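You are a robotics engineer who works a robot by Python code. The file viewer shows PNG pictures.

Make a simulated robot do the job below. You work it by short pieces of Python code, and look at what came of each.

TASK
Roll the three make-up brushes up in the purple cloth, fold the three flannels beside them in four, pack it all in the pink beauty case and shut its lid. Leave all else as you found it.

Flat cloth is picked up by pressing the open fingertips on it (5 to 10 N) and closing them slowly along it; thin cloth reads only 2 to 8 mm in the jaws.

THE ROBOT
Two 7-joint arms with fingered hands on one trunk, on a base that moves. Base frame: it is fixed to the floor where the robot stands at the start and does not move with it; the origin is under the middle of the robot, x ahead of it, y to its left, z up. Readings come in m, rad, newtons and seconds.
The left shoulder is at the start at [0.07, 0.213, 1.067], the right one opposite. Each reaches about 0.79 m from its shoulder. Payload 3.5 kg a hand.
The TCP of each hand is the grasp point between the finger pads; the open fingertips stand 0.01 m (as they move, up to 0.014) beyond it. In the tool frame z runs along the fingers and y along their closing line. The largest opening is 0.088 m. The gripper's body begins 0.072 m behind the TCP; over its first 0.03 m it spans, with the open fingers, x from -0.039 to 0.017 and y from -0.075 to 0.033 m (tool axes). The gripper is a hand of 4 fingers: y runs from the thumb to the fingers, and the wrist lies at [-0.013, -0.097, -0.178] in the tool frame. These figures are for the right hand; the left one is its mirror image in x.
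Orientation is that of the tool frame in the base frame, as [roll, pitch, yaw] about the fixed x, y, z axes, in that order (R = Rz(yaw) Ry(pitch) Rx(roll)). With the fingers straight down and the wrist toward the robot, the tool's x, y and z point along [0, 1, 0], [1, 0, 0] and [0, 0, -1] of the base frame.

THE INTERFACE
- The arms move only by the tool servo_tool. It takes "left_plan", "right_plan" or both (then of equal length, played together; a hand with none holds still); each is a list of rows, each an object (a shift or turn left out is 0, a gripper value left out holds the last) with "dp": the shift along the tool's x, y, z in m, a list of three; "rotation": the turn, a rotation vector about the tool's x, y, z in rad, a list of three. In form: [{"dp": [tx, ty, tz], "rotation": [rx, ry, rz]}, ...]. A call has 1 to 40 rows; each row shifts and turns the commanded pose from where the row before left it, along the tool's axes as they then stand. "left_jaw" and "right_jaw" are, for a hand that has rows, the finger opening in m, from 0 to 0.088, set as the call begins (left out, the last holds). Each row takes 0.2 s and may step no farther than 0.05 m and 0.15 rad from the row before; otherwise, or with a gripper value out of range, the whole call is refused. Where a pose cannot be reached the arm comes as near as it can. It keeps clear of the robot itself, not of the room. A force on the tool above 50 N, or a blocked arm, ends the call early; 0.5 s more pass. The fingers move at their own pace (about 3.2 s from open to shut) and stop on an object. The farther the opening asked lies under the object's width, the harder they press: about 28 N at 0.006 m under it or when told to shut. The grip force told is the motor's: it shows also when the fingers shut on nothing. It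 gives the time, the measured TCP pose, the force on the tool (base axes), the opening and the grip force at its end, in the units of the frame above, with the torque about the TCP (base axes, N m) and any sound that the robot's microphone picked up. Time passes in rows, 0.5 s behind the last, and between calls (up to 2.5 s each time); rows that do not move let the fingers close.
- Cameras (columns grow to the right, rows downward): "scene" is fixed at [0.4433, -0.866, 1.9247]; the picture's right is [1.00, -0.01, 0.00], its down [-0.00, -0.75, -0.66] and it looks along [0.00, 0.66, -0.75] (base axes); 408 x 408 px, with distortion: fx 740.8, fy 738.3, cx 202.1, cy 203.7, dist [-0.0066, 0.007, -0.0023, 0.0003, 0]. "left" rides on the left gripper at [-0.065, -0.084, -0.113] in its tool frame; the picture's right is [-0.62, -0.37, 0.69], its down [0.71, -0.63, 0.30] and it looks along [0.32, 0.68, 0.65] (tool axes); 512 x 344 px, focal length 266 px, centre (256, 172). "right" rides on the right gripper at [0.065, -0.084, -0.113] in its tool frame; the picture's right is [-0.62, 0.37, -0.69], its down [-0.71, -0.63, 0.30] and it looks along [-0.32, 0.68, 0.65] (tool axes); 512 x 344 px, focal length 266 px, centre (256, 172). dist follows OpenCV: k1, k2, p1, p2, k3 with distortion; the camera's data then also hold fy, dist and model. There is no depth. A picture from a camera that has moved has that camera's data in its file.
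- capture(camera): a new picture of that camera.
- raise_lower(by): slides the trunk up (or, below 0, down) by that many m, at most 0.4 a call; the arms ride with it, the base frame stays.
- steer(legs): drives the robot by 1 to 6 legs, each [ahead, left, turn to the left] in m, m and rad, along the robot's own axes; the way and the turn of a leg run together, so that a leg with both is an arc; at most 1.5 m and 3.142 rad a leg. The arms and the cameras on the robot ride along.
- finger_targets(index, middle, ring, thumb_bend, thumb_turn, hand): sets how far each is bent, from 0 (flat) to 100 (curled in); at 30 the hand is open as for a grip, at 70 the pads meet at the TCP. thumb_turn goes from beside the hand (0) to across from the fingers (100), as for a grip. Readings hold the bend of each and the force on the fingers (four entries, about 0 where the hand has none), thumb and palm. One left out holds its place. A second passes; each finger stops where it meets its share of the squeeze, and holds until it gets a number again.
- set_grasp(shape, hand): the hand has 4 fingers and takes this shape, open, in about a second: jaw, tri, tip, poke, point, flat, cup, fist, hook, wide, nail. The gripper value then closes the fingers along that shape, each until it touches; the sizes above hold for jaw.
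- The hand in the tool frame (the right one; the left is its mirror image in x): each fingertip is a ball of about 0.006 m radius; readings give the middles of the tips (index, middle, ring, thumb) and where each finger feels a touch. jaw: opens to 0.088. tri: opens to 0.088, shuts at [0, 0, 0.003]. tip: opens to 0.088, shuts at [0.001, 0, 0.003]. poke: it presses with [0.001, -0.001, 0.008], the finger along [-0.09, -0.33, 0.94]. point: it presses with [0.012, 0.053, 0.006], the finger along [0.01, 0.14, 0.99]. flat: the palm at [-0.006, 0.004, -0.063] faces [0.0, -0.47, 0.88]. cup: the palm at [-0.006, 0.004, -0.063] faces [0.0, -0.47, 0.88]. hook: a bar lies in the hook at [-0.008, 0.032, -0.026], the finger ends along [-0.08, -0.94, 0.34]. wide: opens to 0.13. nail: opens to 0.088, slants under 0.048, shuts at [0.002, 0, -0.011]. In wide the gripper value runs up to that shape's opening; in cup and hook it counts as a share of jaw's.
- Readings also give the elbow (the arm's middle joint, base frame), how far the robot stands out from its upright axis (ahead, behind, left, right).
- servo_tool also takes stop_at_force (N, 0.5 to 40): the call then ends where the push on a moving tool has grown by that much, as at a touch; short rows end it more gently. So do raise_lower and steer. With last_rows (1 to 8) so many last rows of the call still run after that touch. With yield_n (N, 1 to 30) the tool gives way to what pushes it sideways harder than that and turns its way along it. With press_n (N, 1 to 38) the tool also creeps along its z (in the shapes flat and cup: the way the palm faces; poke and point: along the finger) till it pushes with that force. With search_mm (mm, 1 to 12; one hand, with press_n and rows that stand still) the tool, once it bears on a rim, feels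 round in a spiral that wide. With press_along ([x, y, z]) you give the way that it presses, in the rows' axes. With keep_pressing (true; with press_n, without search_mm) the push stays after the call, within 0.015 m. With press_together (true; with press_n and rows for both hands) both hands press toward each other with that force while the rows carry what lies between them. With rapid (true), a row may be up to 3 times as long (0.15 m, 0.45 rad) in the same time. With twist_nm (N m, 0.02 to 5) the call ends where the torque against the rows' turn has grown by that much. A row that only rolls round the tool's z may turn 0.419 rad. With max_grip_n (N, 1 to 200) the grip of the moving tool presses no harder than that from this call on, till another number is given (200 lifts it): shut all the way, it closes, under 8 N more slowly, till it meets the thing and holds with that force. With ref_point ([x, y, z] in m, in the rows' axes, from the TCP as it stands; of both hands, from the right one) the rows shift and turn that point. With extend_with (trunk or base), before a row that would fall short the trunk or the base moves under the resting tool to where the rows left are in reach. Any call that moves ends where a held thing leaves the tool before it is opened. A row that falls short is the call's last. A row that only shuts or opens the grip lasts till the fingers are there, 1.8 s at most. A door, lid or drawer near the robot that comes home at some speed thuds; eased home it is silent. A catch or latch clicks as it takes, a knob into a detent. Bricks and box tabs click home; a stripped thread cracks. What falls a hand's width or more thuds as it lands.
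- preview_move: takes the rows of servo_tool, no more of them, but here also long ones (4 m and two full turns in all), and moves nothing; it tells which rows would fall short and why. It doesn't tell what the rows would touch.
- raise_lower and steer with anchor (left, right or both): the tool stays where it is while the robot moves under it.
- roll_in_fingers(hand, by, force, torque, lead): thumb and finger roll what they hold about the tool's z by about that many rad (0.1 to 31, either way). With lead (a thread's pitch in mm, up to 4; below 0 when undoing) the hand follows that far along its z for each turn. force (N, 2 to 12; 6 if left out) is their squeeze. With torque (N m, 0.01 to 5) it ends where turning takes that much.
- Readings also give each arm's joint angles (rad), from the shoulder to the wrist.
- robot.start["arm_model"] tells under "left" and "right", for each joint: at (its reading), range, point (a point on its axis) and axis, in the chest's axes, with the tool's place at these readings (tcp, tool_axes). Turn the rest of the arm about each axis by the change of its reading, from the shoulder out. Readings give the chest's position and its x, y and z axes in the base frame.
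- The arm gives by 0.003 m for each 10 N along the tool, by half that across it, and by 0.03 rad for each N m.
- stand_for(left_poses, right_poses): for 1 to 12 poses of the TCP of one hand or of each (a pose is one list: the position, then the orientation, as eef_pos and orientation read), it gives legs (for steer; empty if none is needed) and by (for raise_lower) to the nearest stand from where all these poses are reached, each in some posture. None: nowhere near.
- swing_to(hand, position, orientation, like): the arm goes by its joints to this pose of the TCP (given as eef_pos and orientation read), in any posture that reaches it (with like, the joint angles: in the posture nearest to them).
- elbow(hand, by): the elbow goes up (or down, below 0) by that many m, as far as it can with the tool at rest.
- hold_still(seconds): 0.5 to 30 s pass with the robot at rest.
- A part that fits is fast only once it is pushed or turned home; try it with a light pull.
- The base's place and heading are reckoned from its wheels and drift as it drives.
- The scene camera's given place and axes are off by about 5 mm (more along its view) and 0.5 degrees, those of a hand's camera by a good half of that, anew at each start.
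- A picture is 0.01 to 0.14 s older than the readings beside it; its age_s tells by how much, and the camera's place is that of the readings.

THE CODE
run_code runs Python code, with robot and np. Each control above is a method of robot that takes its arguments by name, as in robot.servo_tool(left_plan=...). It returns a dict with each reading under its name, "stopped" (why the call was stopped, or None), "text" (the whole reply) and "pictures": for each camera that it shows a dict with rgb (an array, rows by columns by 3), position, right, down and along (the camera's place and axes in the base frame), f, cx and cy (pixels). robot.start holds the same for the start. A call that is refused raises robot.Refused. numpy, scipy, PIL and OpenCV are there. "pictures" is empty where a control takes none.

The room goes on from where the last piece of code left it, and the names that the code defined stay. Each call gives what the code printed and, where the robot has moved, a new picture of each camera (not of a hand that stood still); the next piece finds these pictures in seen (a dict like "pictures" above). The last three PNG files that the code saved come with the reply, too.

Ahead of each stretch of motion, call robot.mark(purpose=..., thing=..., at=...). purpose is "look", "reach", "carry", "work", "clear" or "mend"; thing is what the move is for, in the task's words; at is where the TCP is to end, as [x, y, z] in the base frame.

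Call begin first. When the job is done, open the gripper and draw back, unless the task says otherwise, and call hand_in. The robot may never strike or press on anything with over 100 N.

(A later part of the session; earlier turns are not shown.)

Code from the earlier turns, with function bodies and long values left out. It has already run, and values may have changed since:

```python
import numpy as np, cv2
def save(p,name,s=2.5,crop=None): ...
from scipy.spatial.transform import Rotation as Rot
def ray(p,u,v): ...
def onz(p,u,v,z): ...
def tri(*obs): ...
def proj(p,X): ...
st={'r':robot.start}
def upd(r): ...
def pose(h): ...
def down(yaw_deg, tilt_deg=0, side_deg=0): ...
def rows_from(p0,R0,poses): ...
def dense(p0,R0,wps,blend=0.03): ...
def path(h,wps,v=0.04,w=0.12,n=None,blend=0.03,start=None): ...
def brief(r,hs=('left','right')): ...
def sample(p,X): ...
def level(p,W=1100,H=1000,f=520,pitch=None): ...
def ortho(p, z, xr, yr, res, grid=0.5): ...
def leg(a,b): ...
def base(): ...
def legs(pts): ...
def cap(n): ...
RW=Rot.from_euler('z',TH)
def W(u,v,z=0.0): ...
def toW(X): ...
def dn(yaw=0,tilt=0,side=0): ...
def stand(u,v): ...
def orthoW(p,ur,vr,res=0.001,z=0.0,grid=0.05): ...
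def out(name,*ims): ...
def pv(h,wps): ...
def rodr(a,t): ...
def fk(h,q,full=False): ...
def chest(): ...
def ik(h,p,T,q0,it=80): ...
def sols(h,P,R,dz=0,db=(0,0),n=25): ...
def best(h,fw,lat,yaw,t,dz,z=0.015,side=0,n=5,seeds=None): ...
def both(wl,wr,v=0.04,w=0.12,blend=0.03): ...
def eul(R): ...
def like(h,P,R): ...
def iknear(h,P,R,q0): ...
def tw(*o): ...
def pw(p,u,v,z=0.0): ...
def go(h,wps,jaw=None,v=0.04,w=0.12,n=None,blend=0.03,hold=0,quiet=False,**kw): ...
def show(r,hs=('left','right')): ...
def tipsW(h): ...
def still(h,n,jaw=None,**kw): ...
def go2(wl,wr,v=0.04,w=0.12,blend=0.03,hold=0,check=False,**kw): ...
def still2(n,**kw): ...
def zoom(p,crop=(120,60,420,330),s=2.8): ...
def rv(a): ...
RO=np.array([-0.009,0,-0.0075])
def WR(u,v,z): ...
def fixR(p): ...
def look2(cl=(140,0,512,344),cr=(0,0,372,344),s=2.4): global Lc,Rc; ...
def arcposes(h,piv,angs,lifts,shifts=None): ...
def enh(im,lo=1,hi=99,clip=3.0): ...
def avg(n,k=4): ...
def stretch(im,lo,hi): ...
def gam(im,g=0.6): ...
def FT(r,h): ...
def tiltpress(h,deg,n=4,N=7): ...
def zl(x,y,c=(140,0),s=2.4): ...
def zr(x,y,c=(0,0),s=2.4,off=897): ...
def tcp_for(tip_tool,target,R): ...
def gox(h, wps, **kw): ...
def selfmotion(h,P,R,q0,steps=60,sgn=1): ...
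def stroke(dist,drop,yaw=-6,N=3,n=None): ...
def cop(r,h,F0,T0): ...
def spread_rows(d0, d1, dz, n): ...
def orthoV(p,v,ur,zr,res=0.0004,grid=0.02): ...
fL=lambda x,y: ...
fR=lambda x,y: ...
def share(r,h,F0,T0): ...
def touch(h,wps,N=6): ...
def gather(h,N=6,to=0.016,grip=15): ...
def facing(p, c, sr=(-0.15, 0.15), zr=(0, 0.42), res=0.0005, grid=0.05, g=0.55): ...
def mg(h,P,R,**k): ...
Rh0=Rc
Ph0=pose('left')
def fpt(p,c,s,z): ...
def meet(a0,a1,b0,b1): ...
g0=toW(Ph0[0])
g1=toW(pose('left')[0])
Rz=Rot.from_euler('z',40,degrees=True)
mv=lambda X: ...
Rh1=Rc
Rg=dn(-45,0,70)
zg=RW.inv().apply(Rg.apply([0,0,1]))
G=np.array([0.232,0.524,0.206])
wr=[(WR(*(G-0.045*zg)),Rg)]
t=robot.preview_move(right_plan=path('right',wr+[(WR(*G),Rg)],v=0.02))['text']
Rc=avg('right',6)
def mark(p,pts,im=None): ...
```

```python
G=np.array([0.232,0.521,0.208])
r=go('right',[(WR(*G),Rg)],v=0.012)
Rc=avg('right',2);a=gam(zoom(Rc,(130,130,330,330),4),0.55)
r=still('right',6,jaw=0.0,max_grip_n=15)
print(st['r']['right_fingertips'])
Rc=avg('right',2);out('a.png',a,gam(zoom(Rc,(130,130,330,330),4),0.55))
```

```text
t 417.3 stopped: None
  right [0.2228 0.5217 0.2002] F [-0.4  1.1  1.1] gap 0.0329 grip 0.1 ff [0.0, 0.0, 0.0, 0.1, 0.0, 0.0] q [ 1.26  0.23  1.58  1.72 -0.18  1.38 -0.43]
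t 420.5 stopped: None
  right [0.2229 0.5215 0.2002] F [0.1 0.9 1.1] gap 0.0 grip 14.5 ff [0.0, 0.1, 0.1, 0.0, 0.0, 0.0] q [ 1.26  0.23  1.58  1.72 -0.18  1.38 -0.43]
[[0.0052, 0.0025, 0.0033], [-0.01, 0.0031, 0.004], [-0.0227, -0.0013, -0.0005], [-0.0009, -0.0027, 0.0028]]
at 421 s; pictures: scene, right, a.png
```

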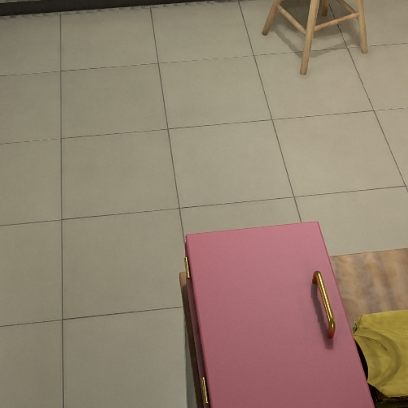

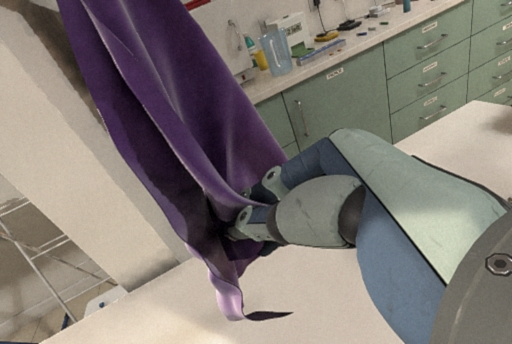

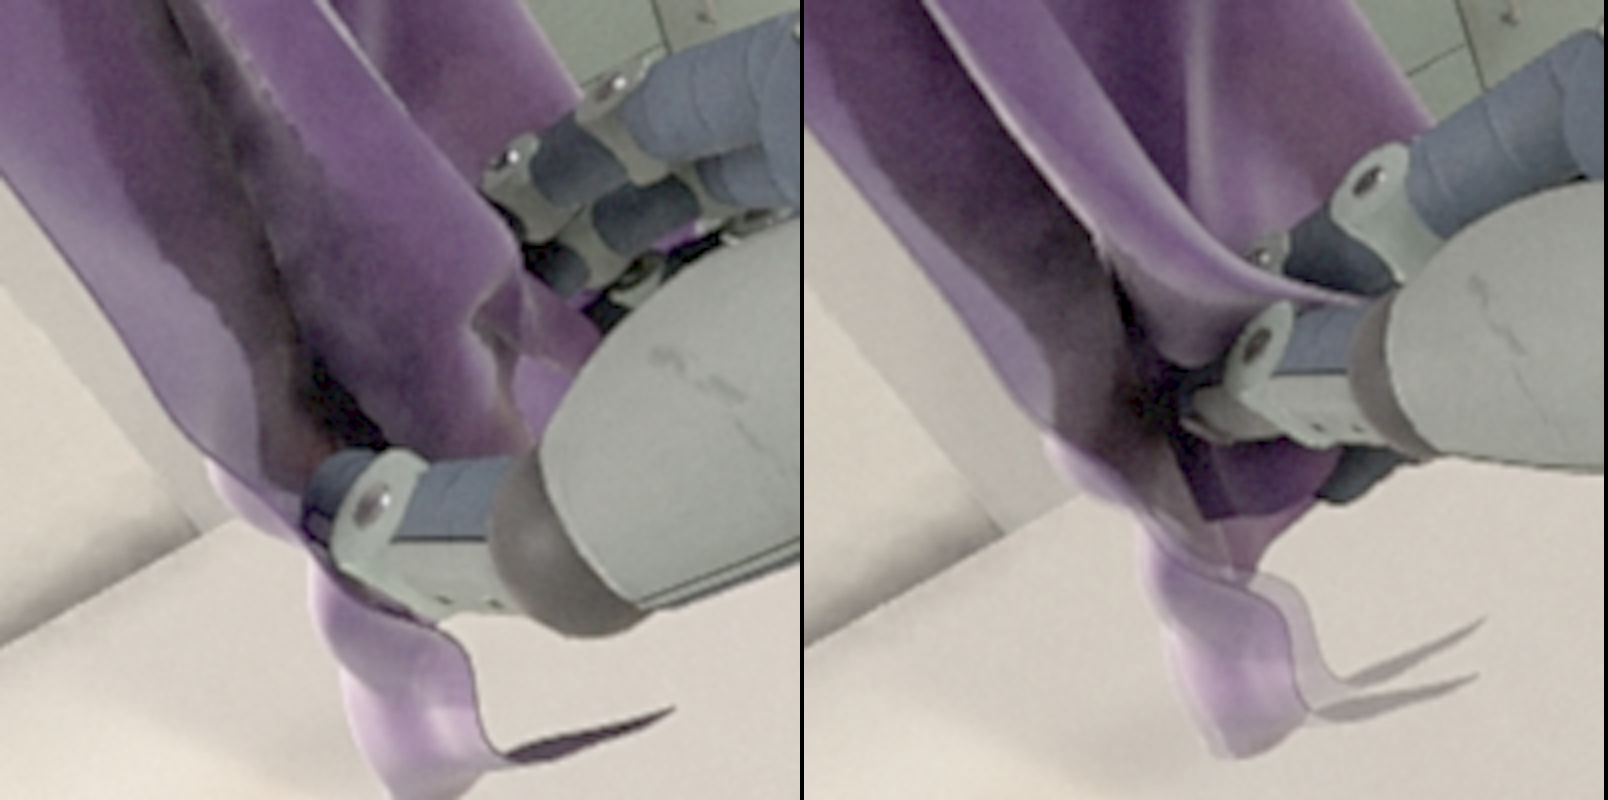

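```python
wl=[(W(0.28,0.565,0.36),dn(0,55)),(W(0.315,0.548,0.315),dn(-12,50))]
wr=[(WR(0.255,0.445,0.235),dn(-20,20,45)),(WR(0.315,0.37,0.315),dn(12,50))]
pl=both(wl,wr,v=0.018,w=0.1)
def seps(pl):
    o=[]
    S={h:pose(h) for h in ('left','right')}
    for a,b in zip(pl['left_plan'],pl['right_plan']):
        for h,row in (('left',a),('right',b)):
            p,R=S[h];S[h]=(p+R.apply(row.get('dp',[0,0,0])),R*Rot.from_rotvec(row.get('rotation',[0,0,0])))
        o.append(np.linalg.norm(toW(S['left'][0])-toW(S['right'][0])+RO))
    return np.round(o,3)
print(seps(pl))
t=robot.preview_move(**pl)['text'];print(t[:400])
assert 'every row' in t and seps(pl).max()<0.187
robot.mark(purpose='mend',thing='purple cloth',at=wl[-1][0].tolist())
r=upd(robot.servo_tool(**pl));show(r)
Lc=avg('left',1);Lc=avg('left',2);Rc=avg('right',2);out('a.png',gam(level(Lc,900,900,460),0.6),gam(level(Rc,900,900,460),0.6))
```

```text
[0.178 0.173 0.169 0.167 0.167 0.168 0.169 0.169 0.166 0.163 0.162 0.161 0.163 0.166 0.17  0.175 0.178]
every row is in reach
left fingertips at the last pose, as now bent (base frame): [[0.567, -0.982, 1.162], [0.569, -0.996, 1.161], [0.571, -1.01, 1.159], [0.574, -0.987, 1.155]]
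right fingertips at the last pose, as now bent (base frame): [[0.558, -0.815, 1.15], [0.552, -0.801, 1.15], [0.553, -0.787, 1.149], [0.559, -0.808, 1.146]]
t 427.1 stopped: None
  left [0.3136 0.5466 0.3158] F [ 0.1  0.3 -0.8] gap 0.0032 grip 14.7 ff [0.0, 0.0, 0.1, 0.0, 0.0, 0.0] q [ 2.07  0.64  0.96  1.72  0.04  0.73 -1.06]
  right [0.3062 0.3687 0.307 ] F [0.3 0.6 0.1] gap 0.0 grip 14.8 ff [0.0, 0.0, 0.1, 0.0, 0.0, 0.0] q [ 1.57  0.63  1.64  1.72  0.15  0.89 -1.49]
at 428 s; pictures: scene, right, left, a.png
```

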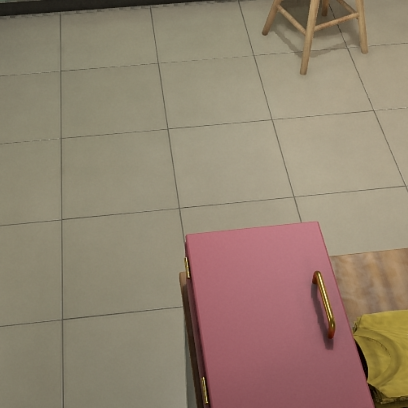

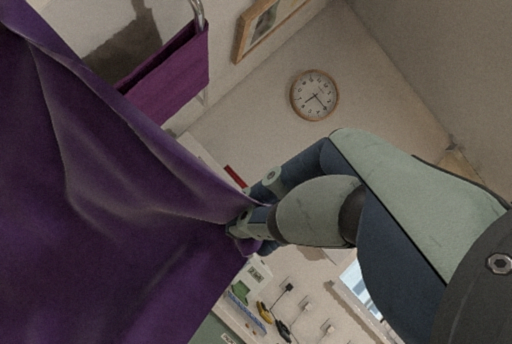

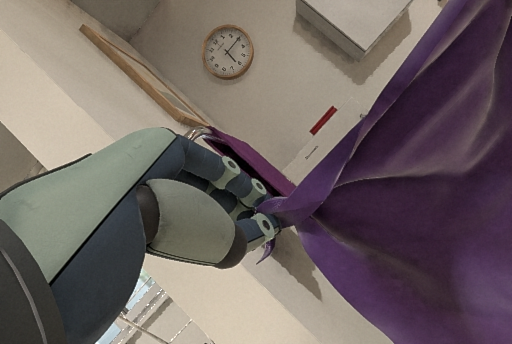

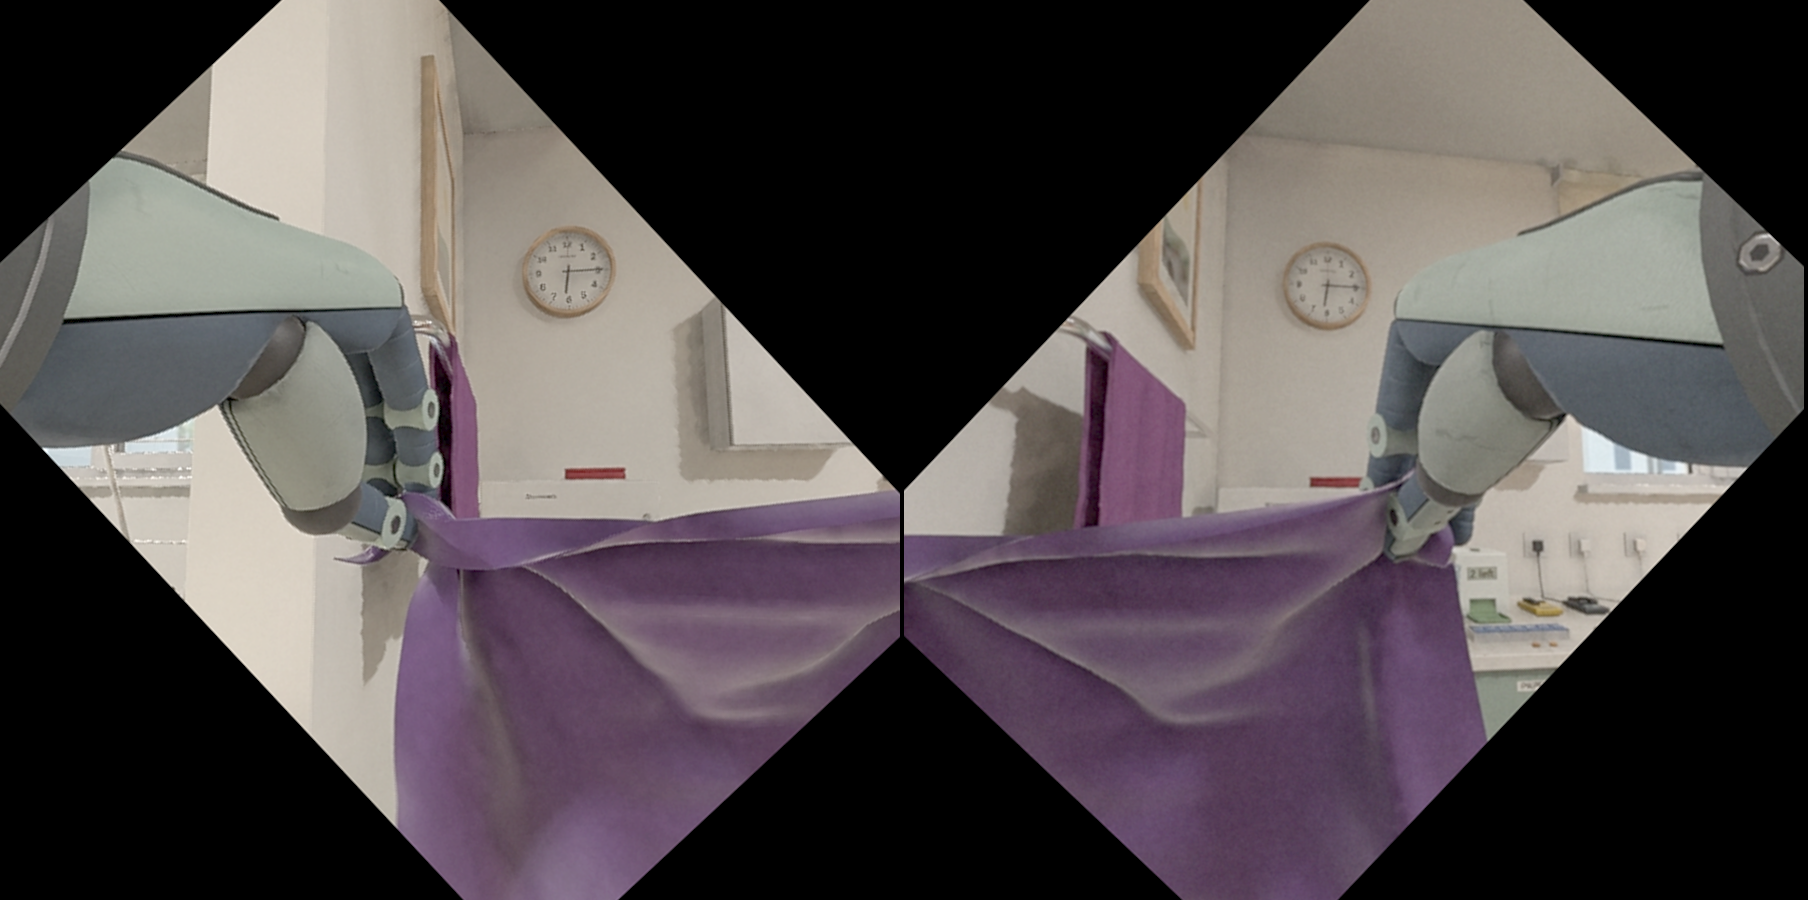

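```python
prof=[(0.345,0.295,52),(0.31,0.25,48),(0.19,0.14,38),(0.095,0.05,24),(0.05,0.02,14)]
wl=[(W(u,0.552,z),dn(-14,t)) for u,z,t in prof];wr=[(WR(u,0.367,z),dn(14,t)) for u,z,t in prof]
robot.mark(purpose='mend',thing='purple cloth',at=wl[-1][0].tolist())
r=go2(wl,wr,v=0.022,w=0.1,check=True)
def both_ortho(ur,vr,z=0.003,res=0.0006,grid=0.05,k=3):
    global Lc,Rc
    Lc=avg('left',k);Rc=avg('right',k)
    out('b.png',gam(orthoW(Lc,ur,vr,res,z,grid)),gam(orthoW(Rc,ur,vr,res,z,grid)))
both_ortho((-0.02,0.40),(0.22,0.70))
out('a.png',gam(level(Lc,900,800,420),0.6),gam(level(Rc,900,800,420),0.6))
```

```text
t 433.0 stopped: None
  left [0.0495 0.5507 0.0212] F [-0.2 -0.7 -0.9] gap 0.0032 grip 14.9 ff [0.0, 0.0, 0.0, 0.0, 0.0, 0.0] q [ 1.72  0.73  0.75  2.33  0.19  1.12 -0.95]
  right [0.0411 0.3656 0.0124] F [-0.   0.6  0. ] gap 0.0 grip 15.3 ff [0.0, 0.0, 0.1, 0.0, 0.0, 0.1] q [ 0.84  0.78  1.59  2.29 -0.09  1.31 -1.83]
at 433 s; pictures: scene, right, left, b.png, a.png
```

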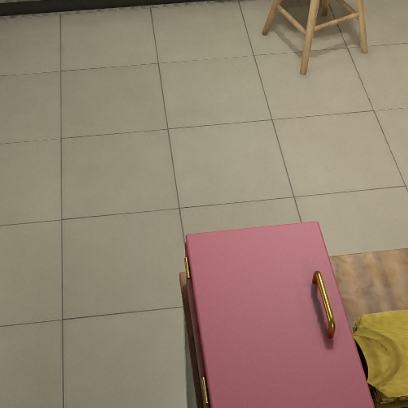

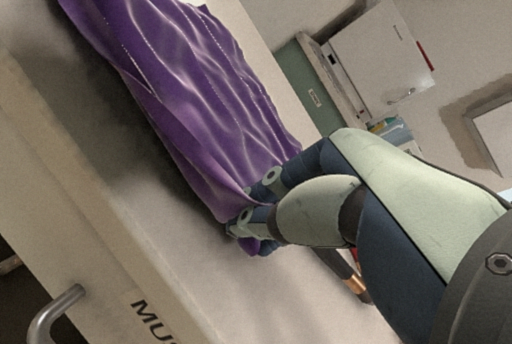

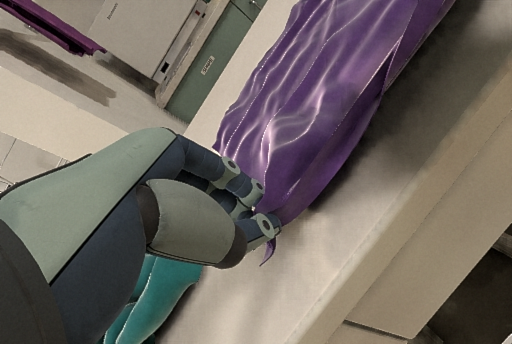

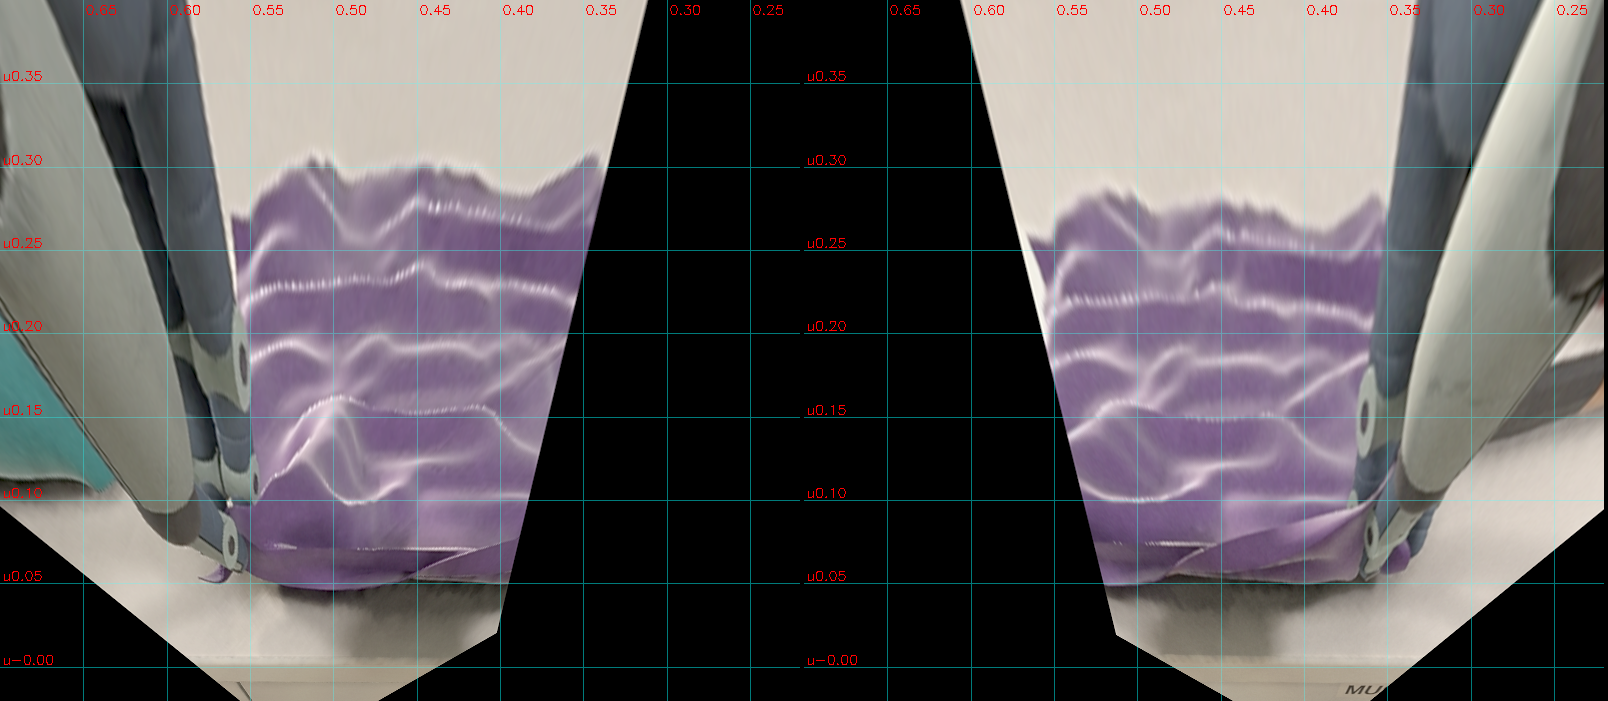

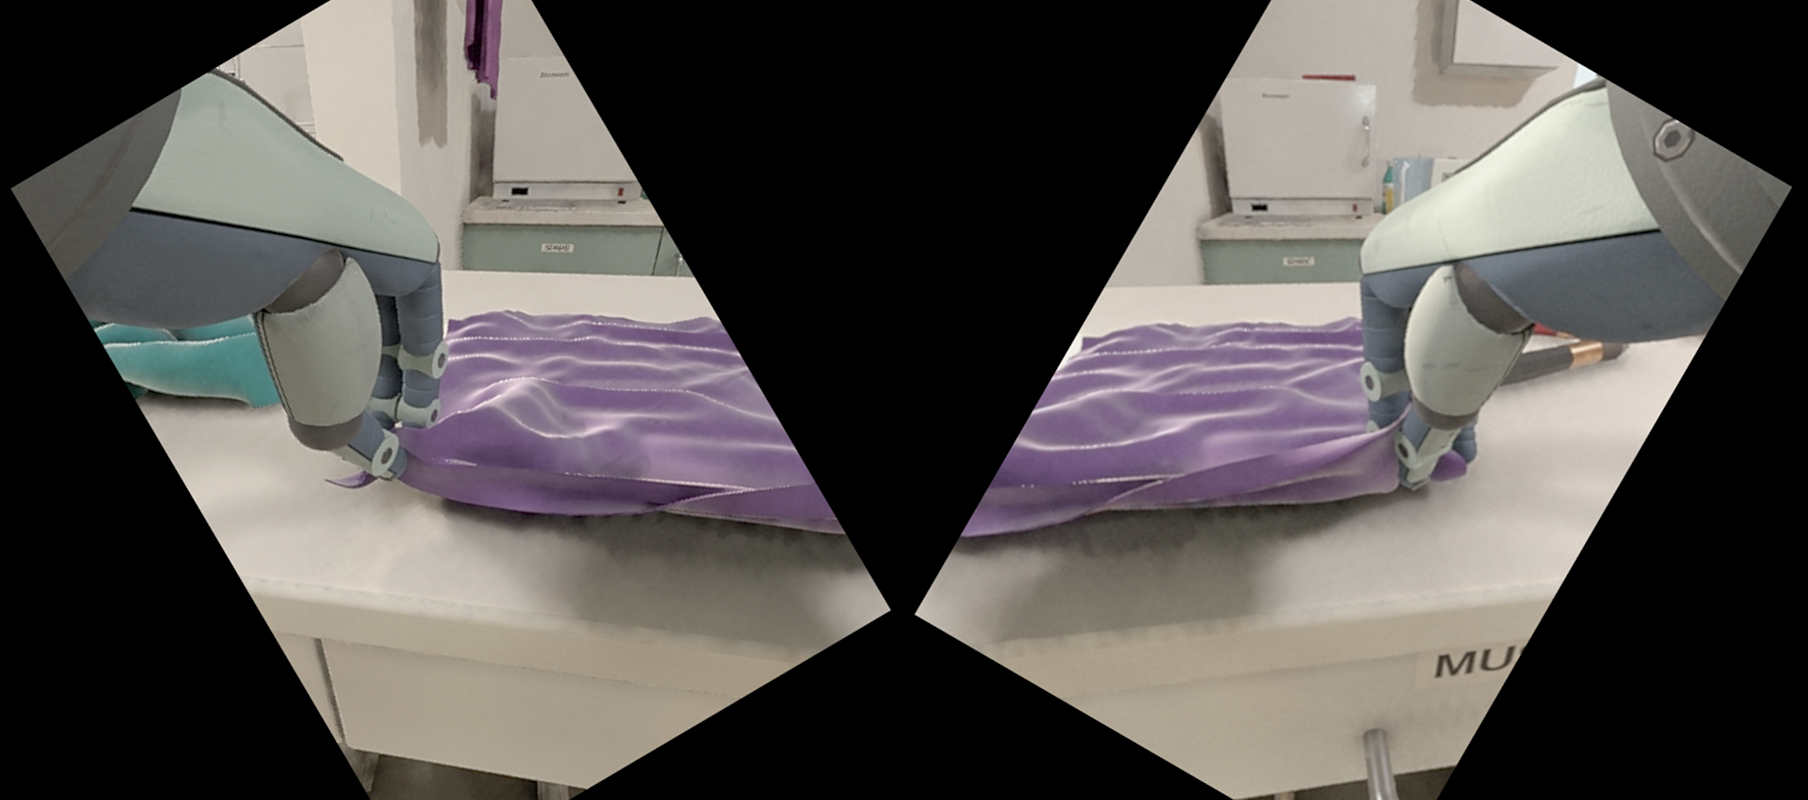

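```python
robot.mark(purpose='clear',thing='purple cloth',at=WR(0.04,0.35,0.06).tolist())
r=gox('right',[(WR(0.048,0.366,0.018),dn(14,10))],jaw=0.035,n=5)
robot.mark(purpose='reach',thing='black make-up brush',at=WR(0.157,0.245,0.012).tolist())
wr=[(WR(0.045,0.355,0.065),dn(14,8)),(WR(0.11,0.28,0.075),dn(16,3)),(WR(0.15,0.245,0.05),dn(18,0))]
t=robot.preview_move(right_plan=path('right',wr,v=0.03))['text'];print(t[:200])
assert 'every row' in t
r=gox('right',wr,v=0.03)
Rc=avg('right',4);Lc=avg('left',3)
out('a.png',gam(zoom(Rc,(0,0,400,344),2.4),0.6),gam(orthoW(Rc,(0.06,0.32),(0.04,0.44),0.0005,0.0075,0.02)))
out('b.png',gam(orthoW(Lc,(0.0,0.36),(0.28,0.62),0.0005,0.003,0.02)),gam(orthoW(Rc,(0.0,0.36),(0.28,0.62),0.0005,0.003,0.02)))
```

```text
t 434.5 stopped: None
  right [0.0386 0.3664 0.0099] F [0.1 0.4 0.2] gap 0.0346 grip 0.1 ff [0.0, 0.1, 0.0, 0.0, 0.1, 0.0] q [ 0.29  0.6   2.29  2.27  0.26  1.35 -2.06]
every row is in reach
right fingertips at the last pose, as now bent (base frame): [[0.689, -0.679, 0.883], [0.682, -0.667, 0.882], [0.676, -0.655, 0.886], [0.73, -0.655, 0.883]]
t 439.1 stopped: None
  right [0.1403 0.2439 0.0427] F [0.2 0.3 0.1] gap 0.0346 grip 0.0 ff [0.0, 0.0, 0.0, 0.0, 0.1, 0.0] q [ 1.54  0.93  1.38  1.93  0.82  0.47 -1.05]
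at 439 s; pictures: scene, right, a.png, b.png
```

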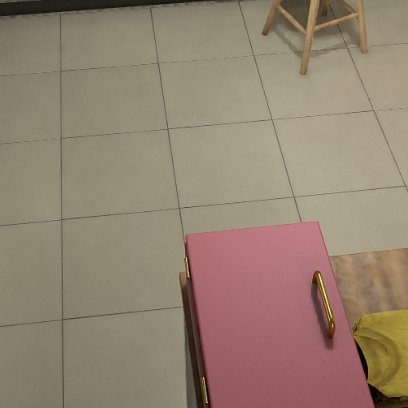

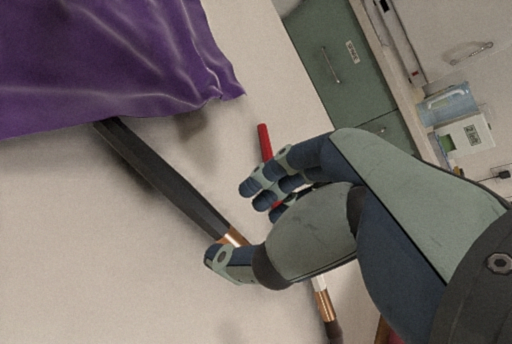

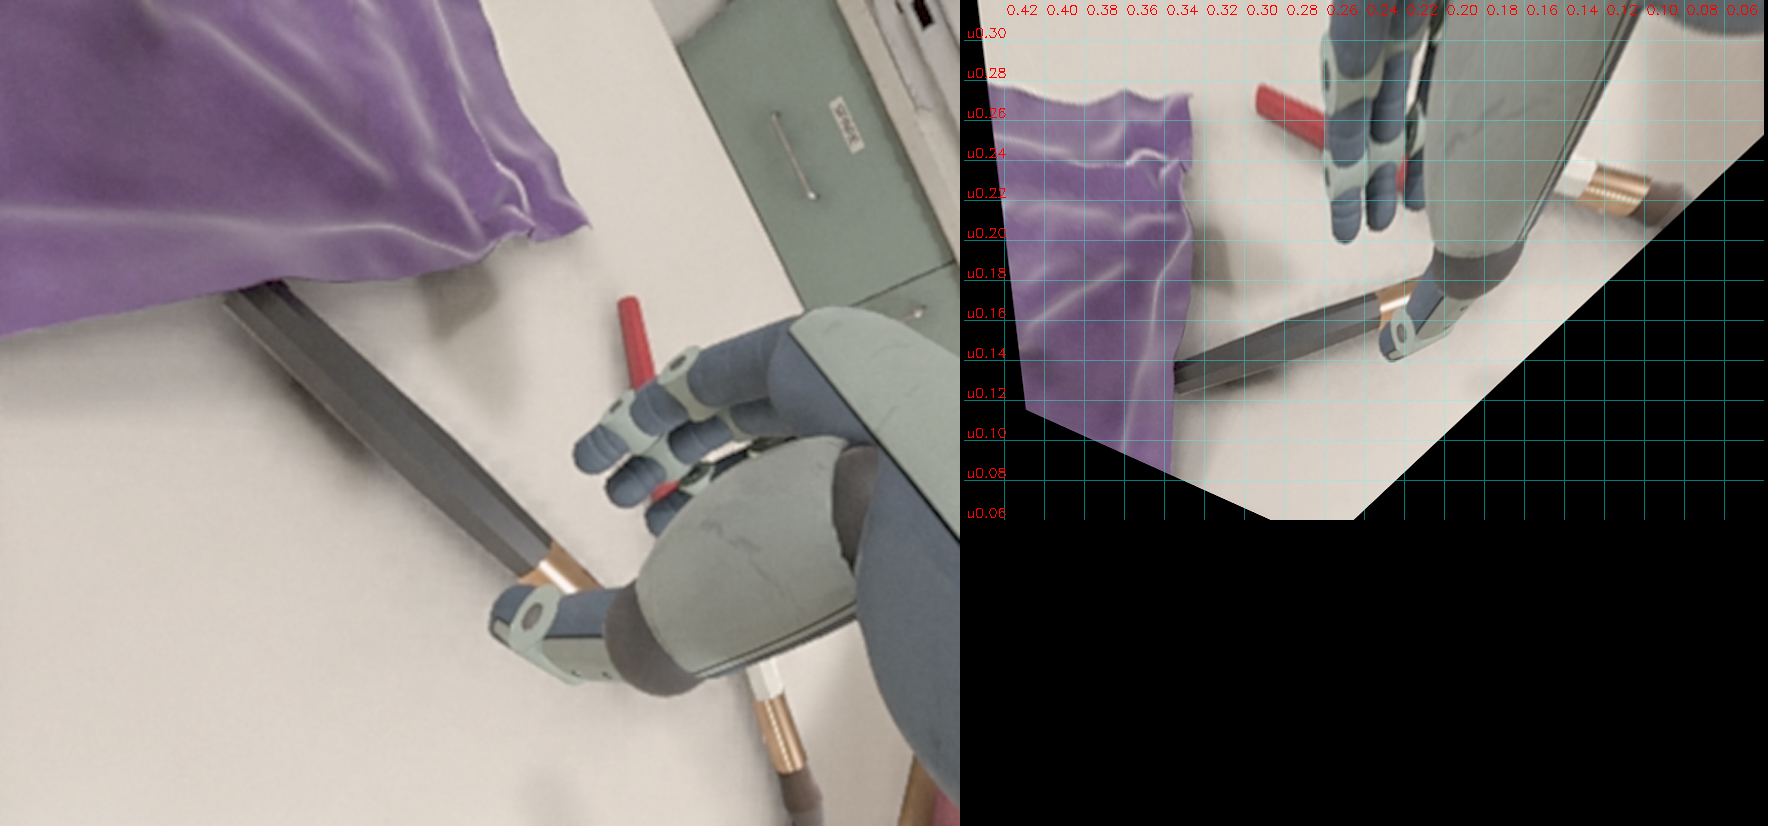

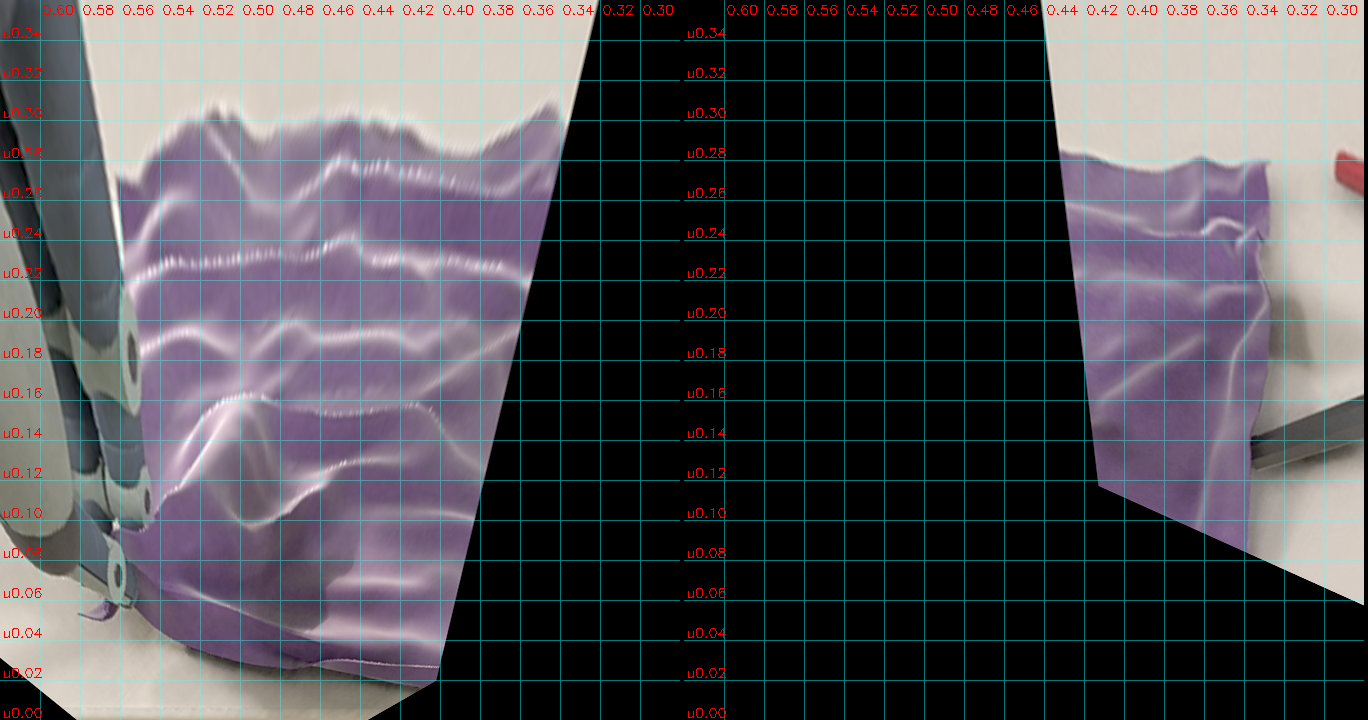

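```python
r=go('right',[(WR(0.1565,0.257,0.03),dn(19,0.5)),(WR(0.1565,0.257,0.0115),dn(19,0.5))],v=0.012,blend=0.008)
print(tipsW('right')-RO)
r=still('right',4,jaw=0.004,max_grip_n=9)
print(st['r']['right_fingertips'],st['r']['right_touch'])
robot.mark(purpose='carry',thing='black make-up brush',at=WR(0.10,0.465,0.014).tolist())
r=go('right',[(WR(0.157,0.25,0.03),dn(19,0.5)),(WR(0.155,0.255,0.05),dn(17,0.5))],v=0.012)
Rc=avg('right',2);out('a.png',gam(zoom(Rc,(0,0,400,344),2.4),0.6))
```

```text
t 440.6 stopped: None
  right [0.1477 0.2576 0.0034] F [0.1 0.2 0.2] gap 0.0346 grip 0.1 ff [0.0, 0.1, 0.0, 0.1, 0.1, 0.0] q [ 1.44  0.87  1.36  1.84  0.7   0.51 -1.15]
[[0.1762 0.2692 0.0085]
 [0.1825 0.2573 0.0075]
 [0.1874 0.2434 0.011 ]
 [0.133  0.2495 0.0075]]
t 442.6 stopped: None
  right [0.1477 0.2576 0.0037] F [0.2 0.1 0.2] gap 0.0157 grip 9.0 ff [4.7, 2.3, 1.7, 0.0, 8.7, 0.0] q [ 1.44  0.87  1.36  1.84  0.7   0.51 -1.15]
[[0.005, 0.0129, 0.0037], [-0.0101, 0.0115, 0.0031], [-0.0237, 0.0112, -0.0001], [0.0009, -0.0143, 0.0022]] [[0.0055, 0.0094, 0.0029], [-0.0088, 0.0075, 0.0032], [-0.0231, 0.0063, -0.0002], [0.0005, -0.0108, 0.0035]]
t 444.0 stopped: None
  right [0.146  0.2548 0.0424] F [ 0.4 -0.1 -0.4] gap 0.0135 grip 8.5 ff [4.5, 2.3, 1.9, 0.0, 8.6, 0.0] q [ 1.53  0.89  1.39  1.91  0.83  0.49 -1.02]
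at 444 s; pictures: scene, right, a.png
```

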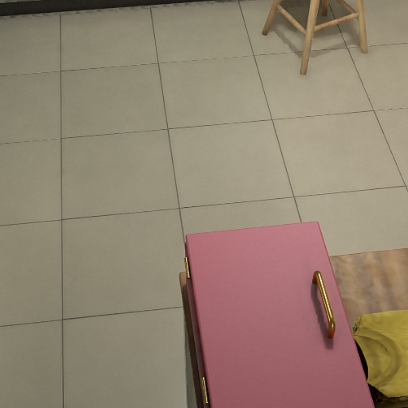

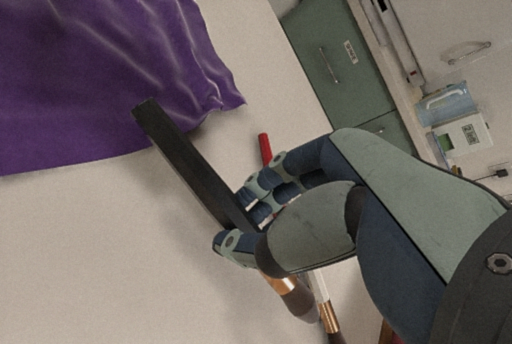

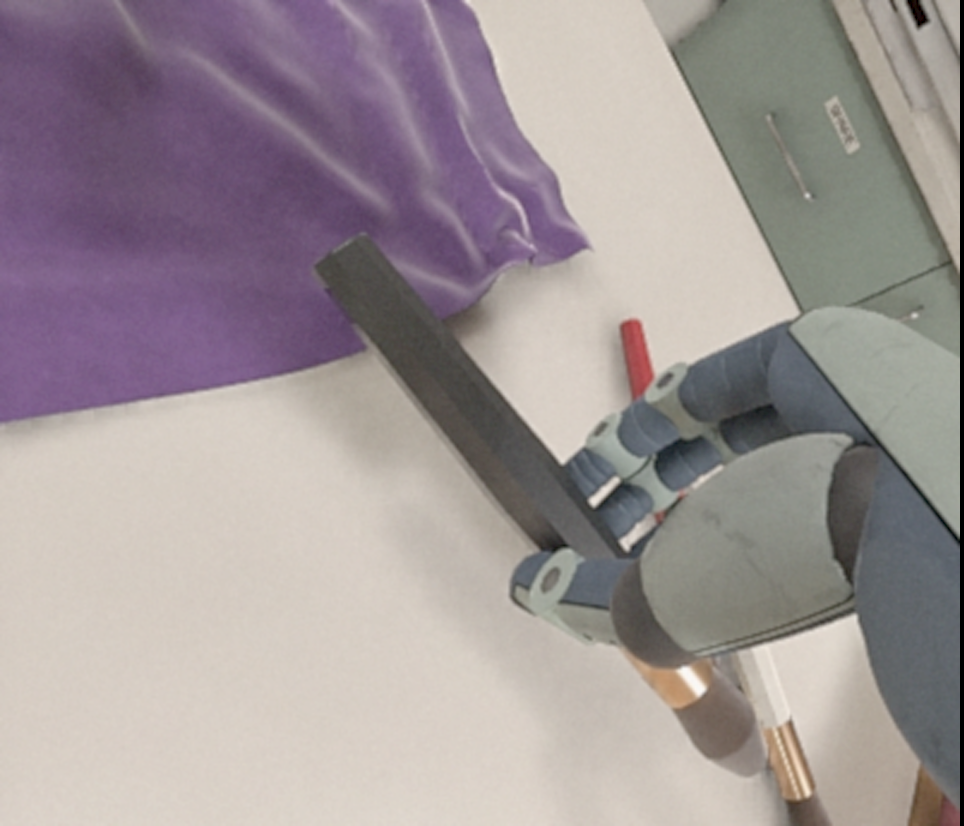

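```python
def toolpt(p,h,px,py,axis=1,val=0.0):
    # where a pixel's ray meets a plane of the tool frame
    P,R=pose(h);P=P-(RW.apply(RO) if h=='right' else 0);c=np.array(p['position']);X=onz(p,px,py,c[2]-0.1)
    a=R.inv().apply(c-P);b=R.inv().apply(X-P);t=(val-a[axis])/(b[axis]-a[axis]);return (a+t*(b-a)).round(4)
print(toolpt(Rc,'right',143,106),toolpt(Rc,'right',313,320))
robot.mark(purpose='clear',thing='purple cloth',at=W(0.12,0.68,0.14).tolist())
r=gox('left',[(W(0.048,0.552,0.017),dn(-14,10))],jaw=0.035,n=5)
wl=[(W(0.045,0.565,0.08),dn(-20,8)),(W(0.08,0.64,0.14),dn(-55,0)),(W(0.13,0.68,0.13),dn(-88,-6))]
wr=[(WR(0.135,0.33,0.055),dn(10,0.5)),(WR(0.105,0.46,0.05),dn(0,0.5))]
robot.mark(purpose='carry',thing='black make-up brush',at=WR(0.10,0.465,0.014).tolist())
r=go2(wl,wr,v=0.03,w=0.12,check=True)
Lc=avg('left',3);Rc=avg('right',3)
out('a.png',gam(zoom(Lc,(100,0,460,300),2.6),0.6),gam(zoom(Rc,(0,0,400,344),2.3),0.6))
out('b.png',gam(orthoW(Lc,(0.0,0.32),(0.28,0.62),0.0005,0.003,0.02)),gam(orthoW(Rc,(0.0,0.32),(0.28,0.62),0.0005,0.003,0.02)))
```

```text
[ 0.0791  0.     -0.0059] [-0.1103  0.      0.0243]
t 446.1 stopped: None
  left [0.0485 0.5524 0.0159] F [-0.4 -0.1 -0.7] gap 0.0359 grip 0.0 ff [0.0, 0.0, 0.1, 0.1, 0.1, 0.1] q [ 1.72  0.71  0.84  2.31  0.46  1.05 -0.73]
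t 450.1 stopped: None
  left [0.131  0.6806 0.1295] F [-0.3 -0.2 -0.7] gap 0.0359 grip 0.1 ff [0.0, 0.0, 0.1, 0.0, 0.0, 0.0] q [ 2.13  0.76  0.74  1.5   0.69 -0.79 -2.17]
  right [0.0966 0.4602 0.043 ] F [ 0.3  0.3 -0.4] gap 0.0165 grip 9.6 ff [4.5, 2.1, 2.7, 0.0, 9.2, 0.0] q [ 1.79 -0.04  1.12  1.76  1.23  0.51  0.24]
at 450 s; pictures: scene, right, left, a.png, b.png
```

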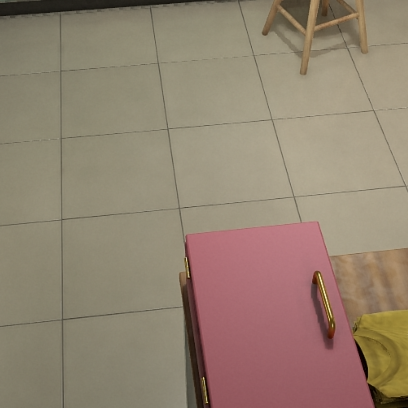

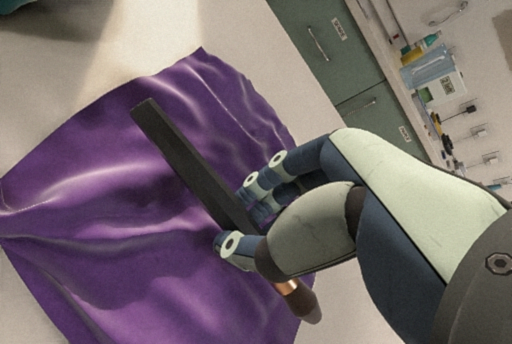

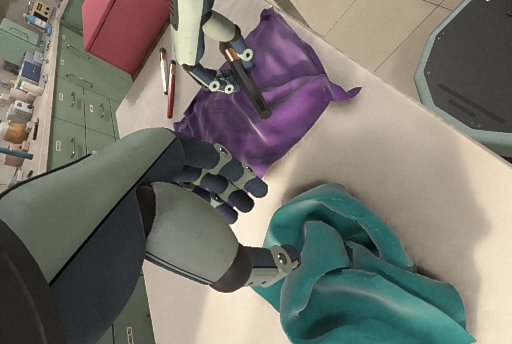

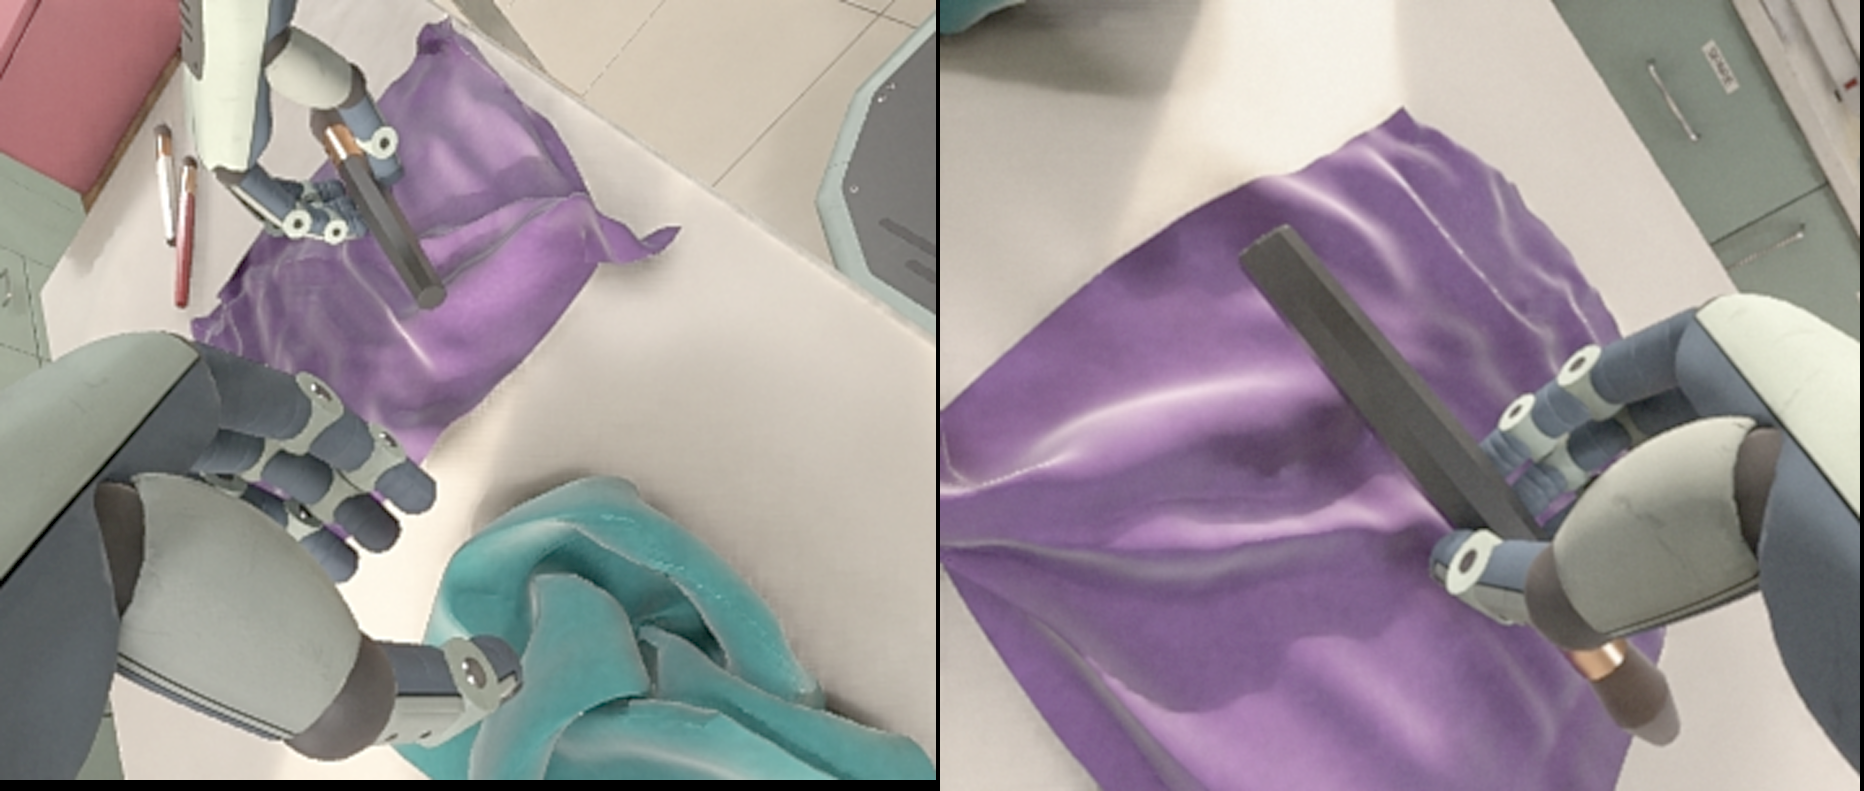

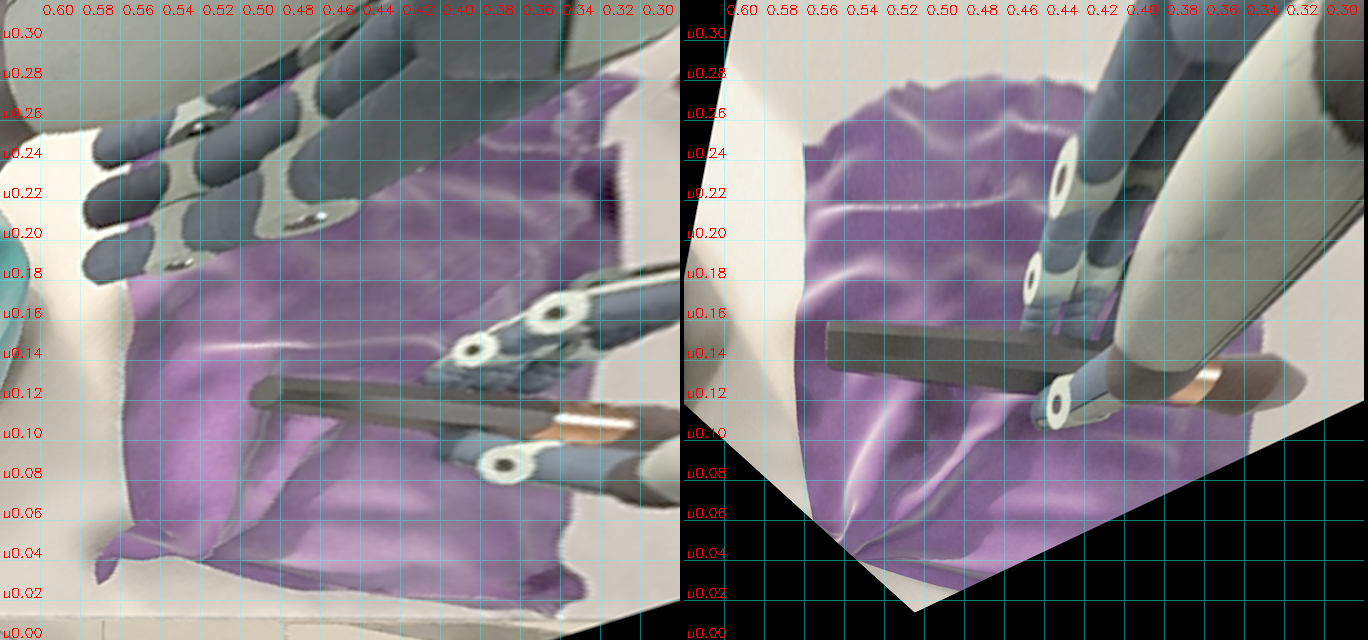

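```python
print(tw((Lc,266.2,114.2),(Rc,141.3,105.7)),toW(pose('right')[0])-RO)
r=go('right',[(WR(0.100,0.453,0.028),dn(2.5,0.5)),(WR(0.100,0.453,0.0125),dn(2.5,0.5))],v=0.01,blend=0.008)
robot.mark(purpose='clear',thing='black make-up brush',at=WR(0.10,0.44,0.06).tolist())
r=gox('right',[(WR(0.100,0.453,0.014),dn(2.5,0.5))],jaw=0.034,n=4)
robot.mark(purpose='reach',thing='white make-up brush',at=WR(0.243,0.15,0.012).tolist())
wr=[(WR(0.10,0.445,0.06),dn(2,0.5)),(WR(0.17,0.29,0.075),dn(-4,2)),(WR(0.232,0.15,0.05),dn(-13,1))]
t=robot.preview_move(right_plan=path('right',wr,v=0.035))['text'];print(t[:200])
assert 'every row' in t
r=gox('right',wr,v=0.035)
Rc=avg('right',4);Lc=avg('left',3)
out('a.png',gam(zoom(Lc,(100,0,460,300),2.6),0.6),gam(zoom(Rc,(0,0,400,344),2.3),0.6))
out('b.png',gam(orthoW(Lc,(0.0,0.32),(0.28,0.62),0.0005,0.008,0.02)),gam(orthoW(Rc,(0.14,0.34),(0.02,0.36),0.0004,0.0075,0.02)))
```

```text
(array([0.1112, 0.5404, 0.0508]), [0.001, 0.001]) [0.1056 0.4602 0.0505]
t 451.6 stopped: None
  right [0.0916 0.4525 0.005 ] F [ 0.4  0.1 -0.1] gap 0.0165 grip 9.3 ff [4.6, 2.1, 2.0, 0.0, 8.8, 0.1] q [ 1.72 -0.02  1.04  1.76  1.12  0.6   0.18]
t 453.4 stopped: None
  right [0.0913 0.4537 0.0065] F [ 0.4  0.1 -0.2] gap 0.0354 grip 0.0 ff [0.1, 0.0, 0.0, 0.1, 0.0, 0.0] q [ 1.72 -0.03  1.04  1.76  1.14  0.61  0.19]
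every row is in reach
right fingertips at the last pose, as now bent (base frame): [[0.591, -0.585, 0.883], [0.593, -0.57, 0.883], [0.593, -0.557, 0.886], [0.638, -0.585, 0.883]]
t 456.8 stopped: None
  right [0.2229 0.151  0.0424] F [0.2 0.4 0.3] gap 0.0354 grip 0.0 ff [0.0, 0.0, 0.1, 0.1, 0.0, 0.0] q [ 1.85  0.72  0.88  1.58  0.74  0.37 -0.54]
at 457 s; pictures: scene, right, a.png, b.png
```

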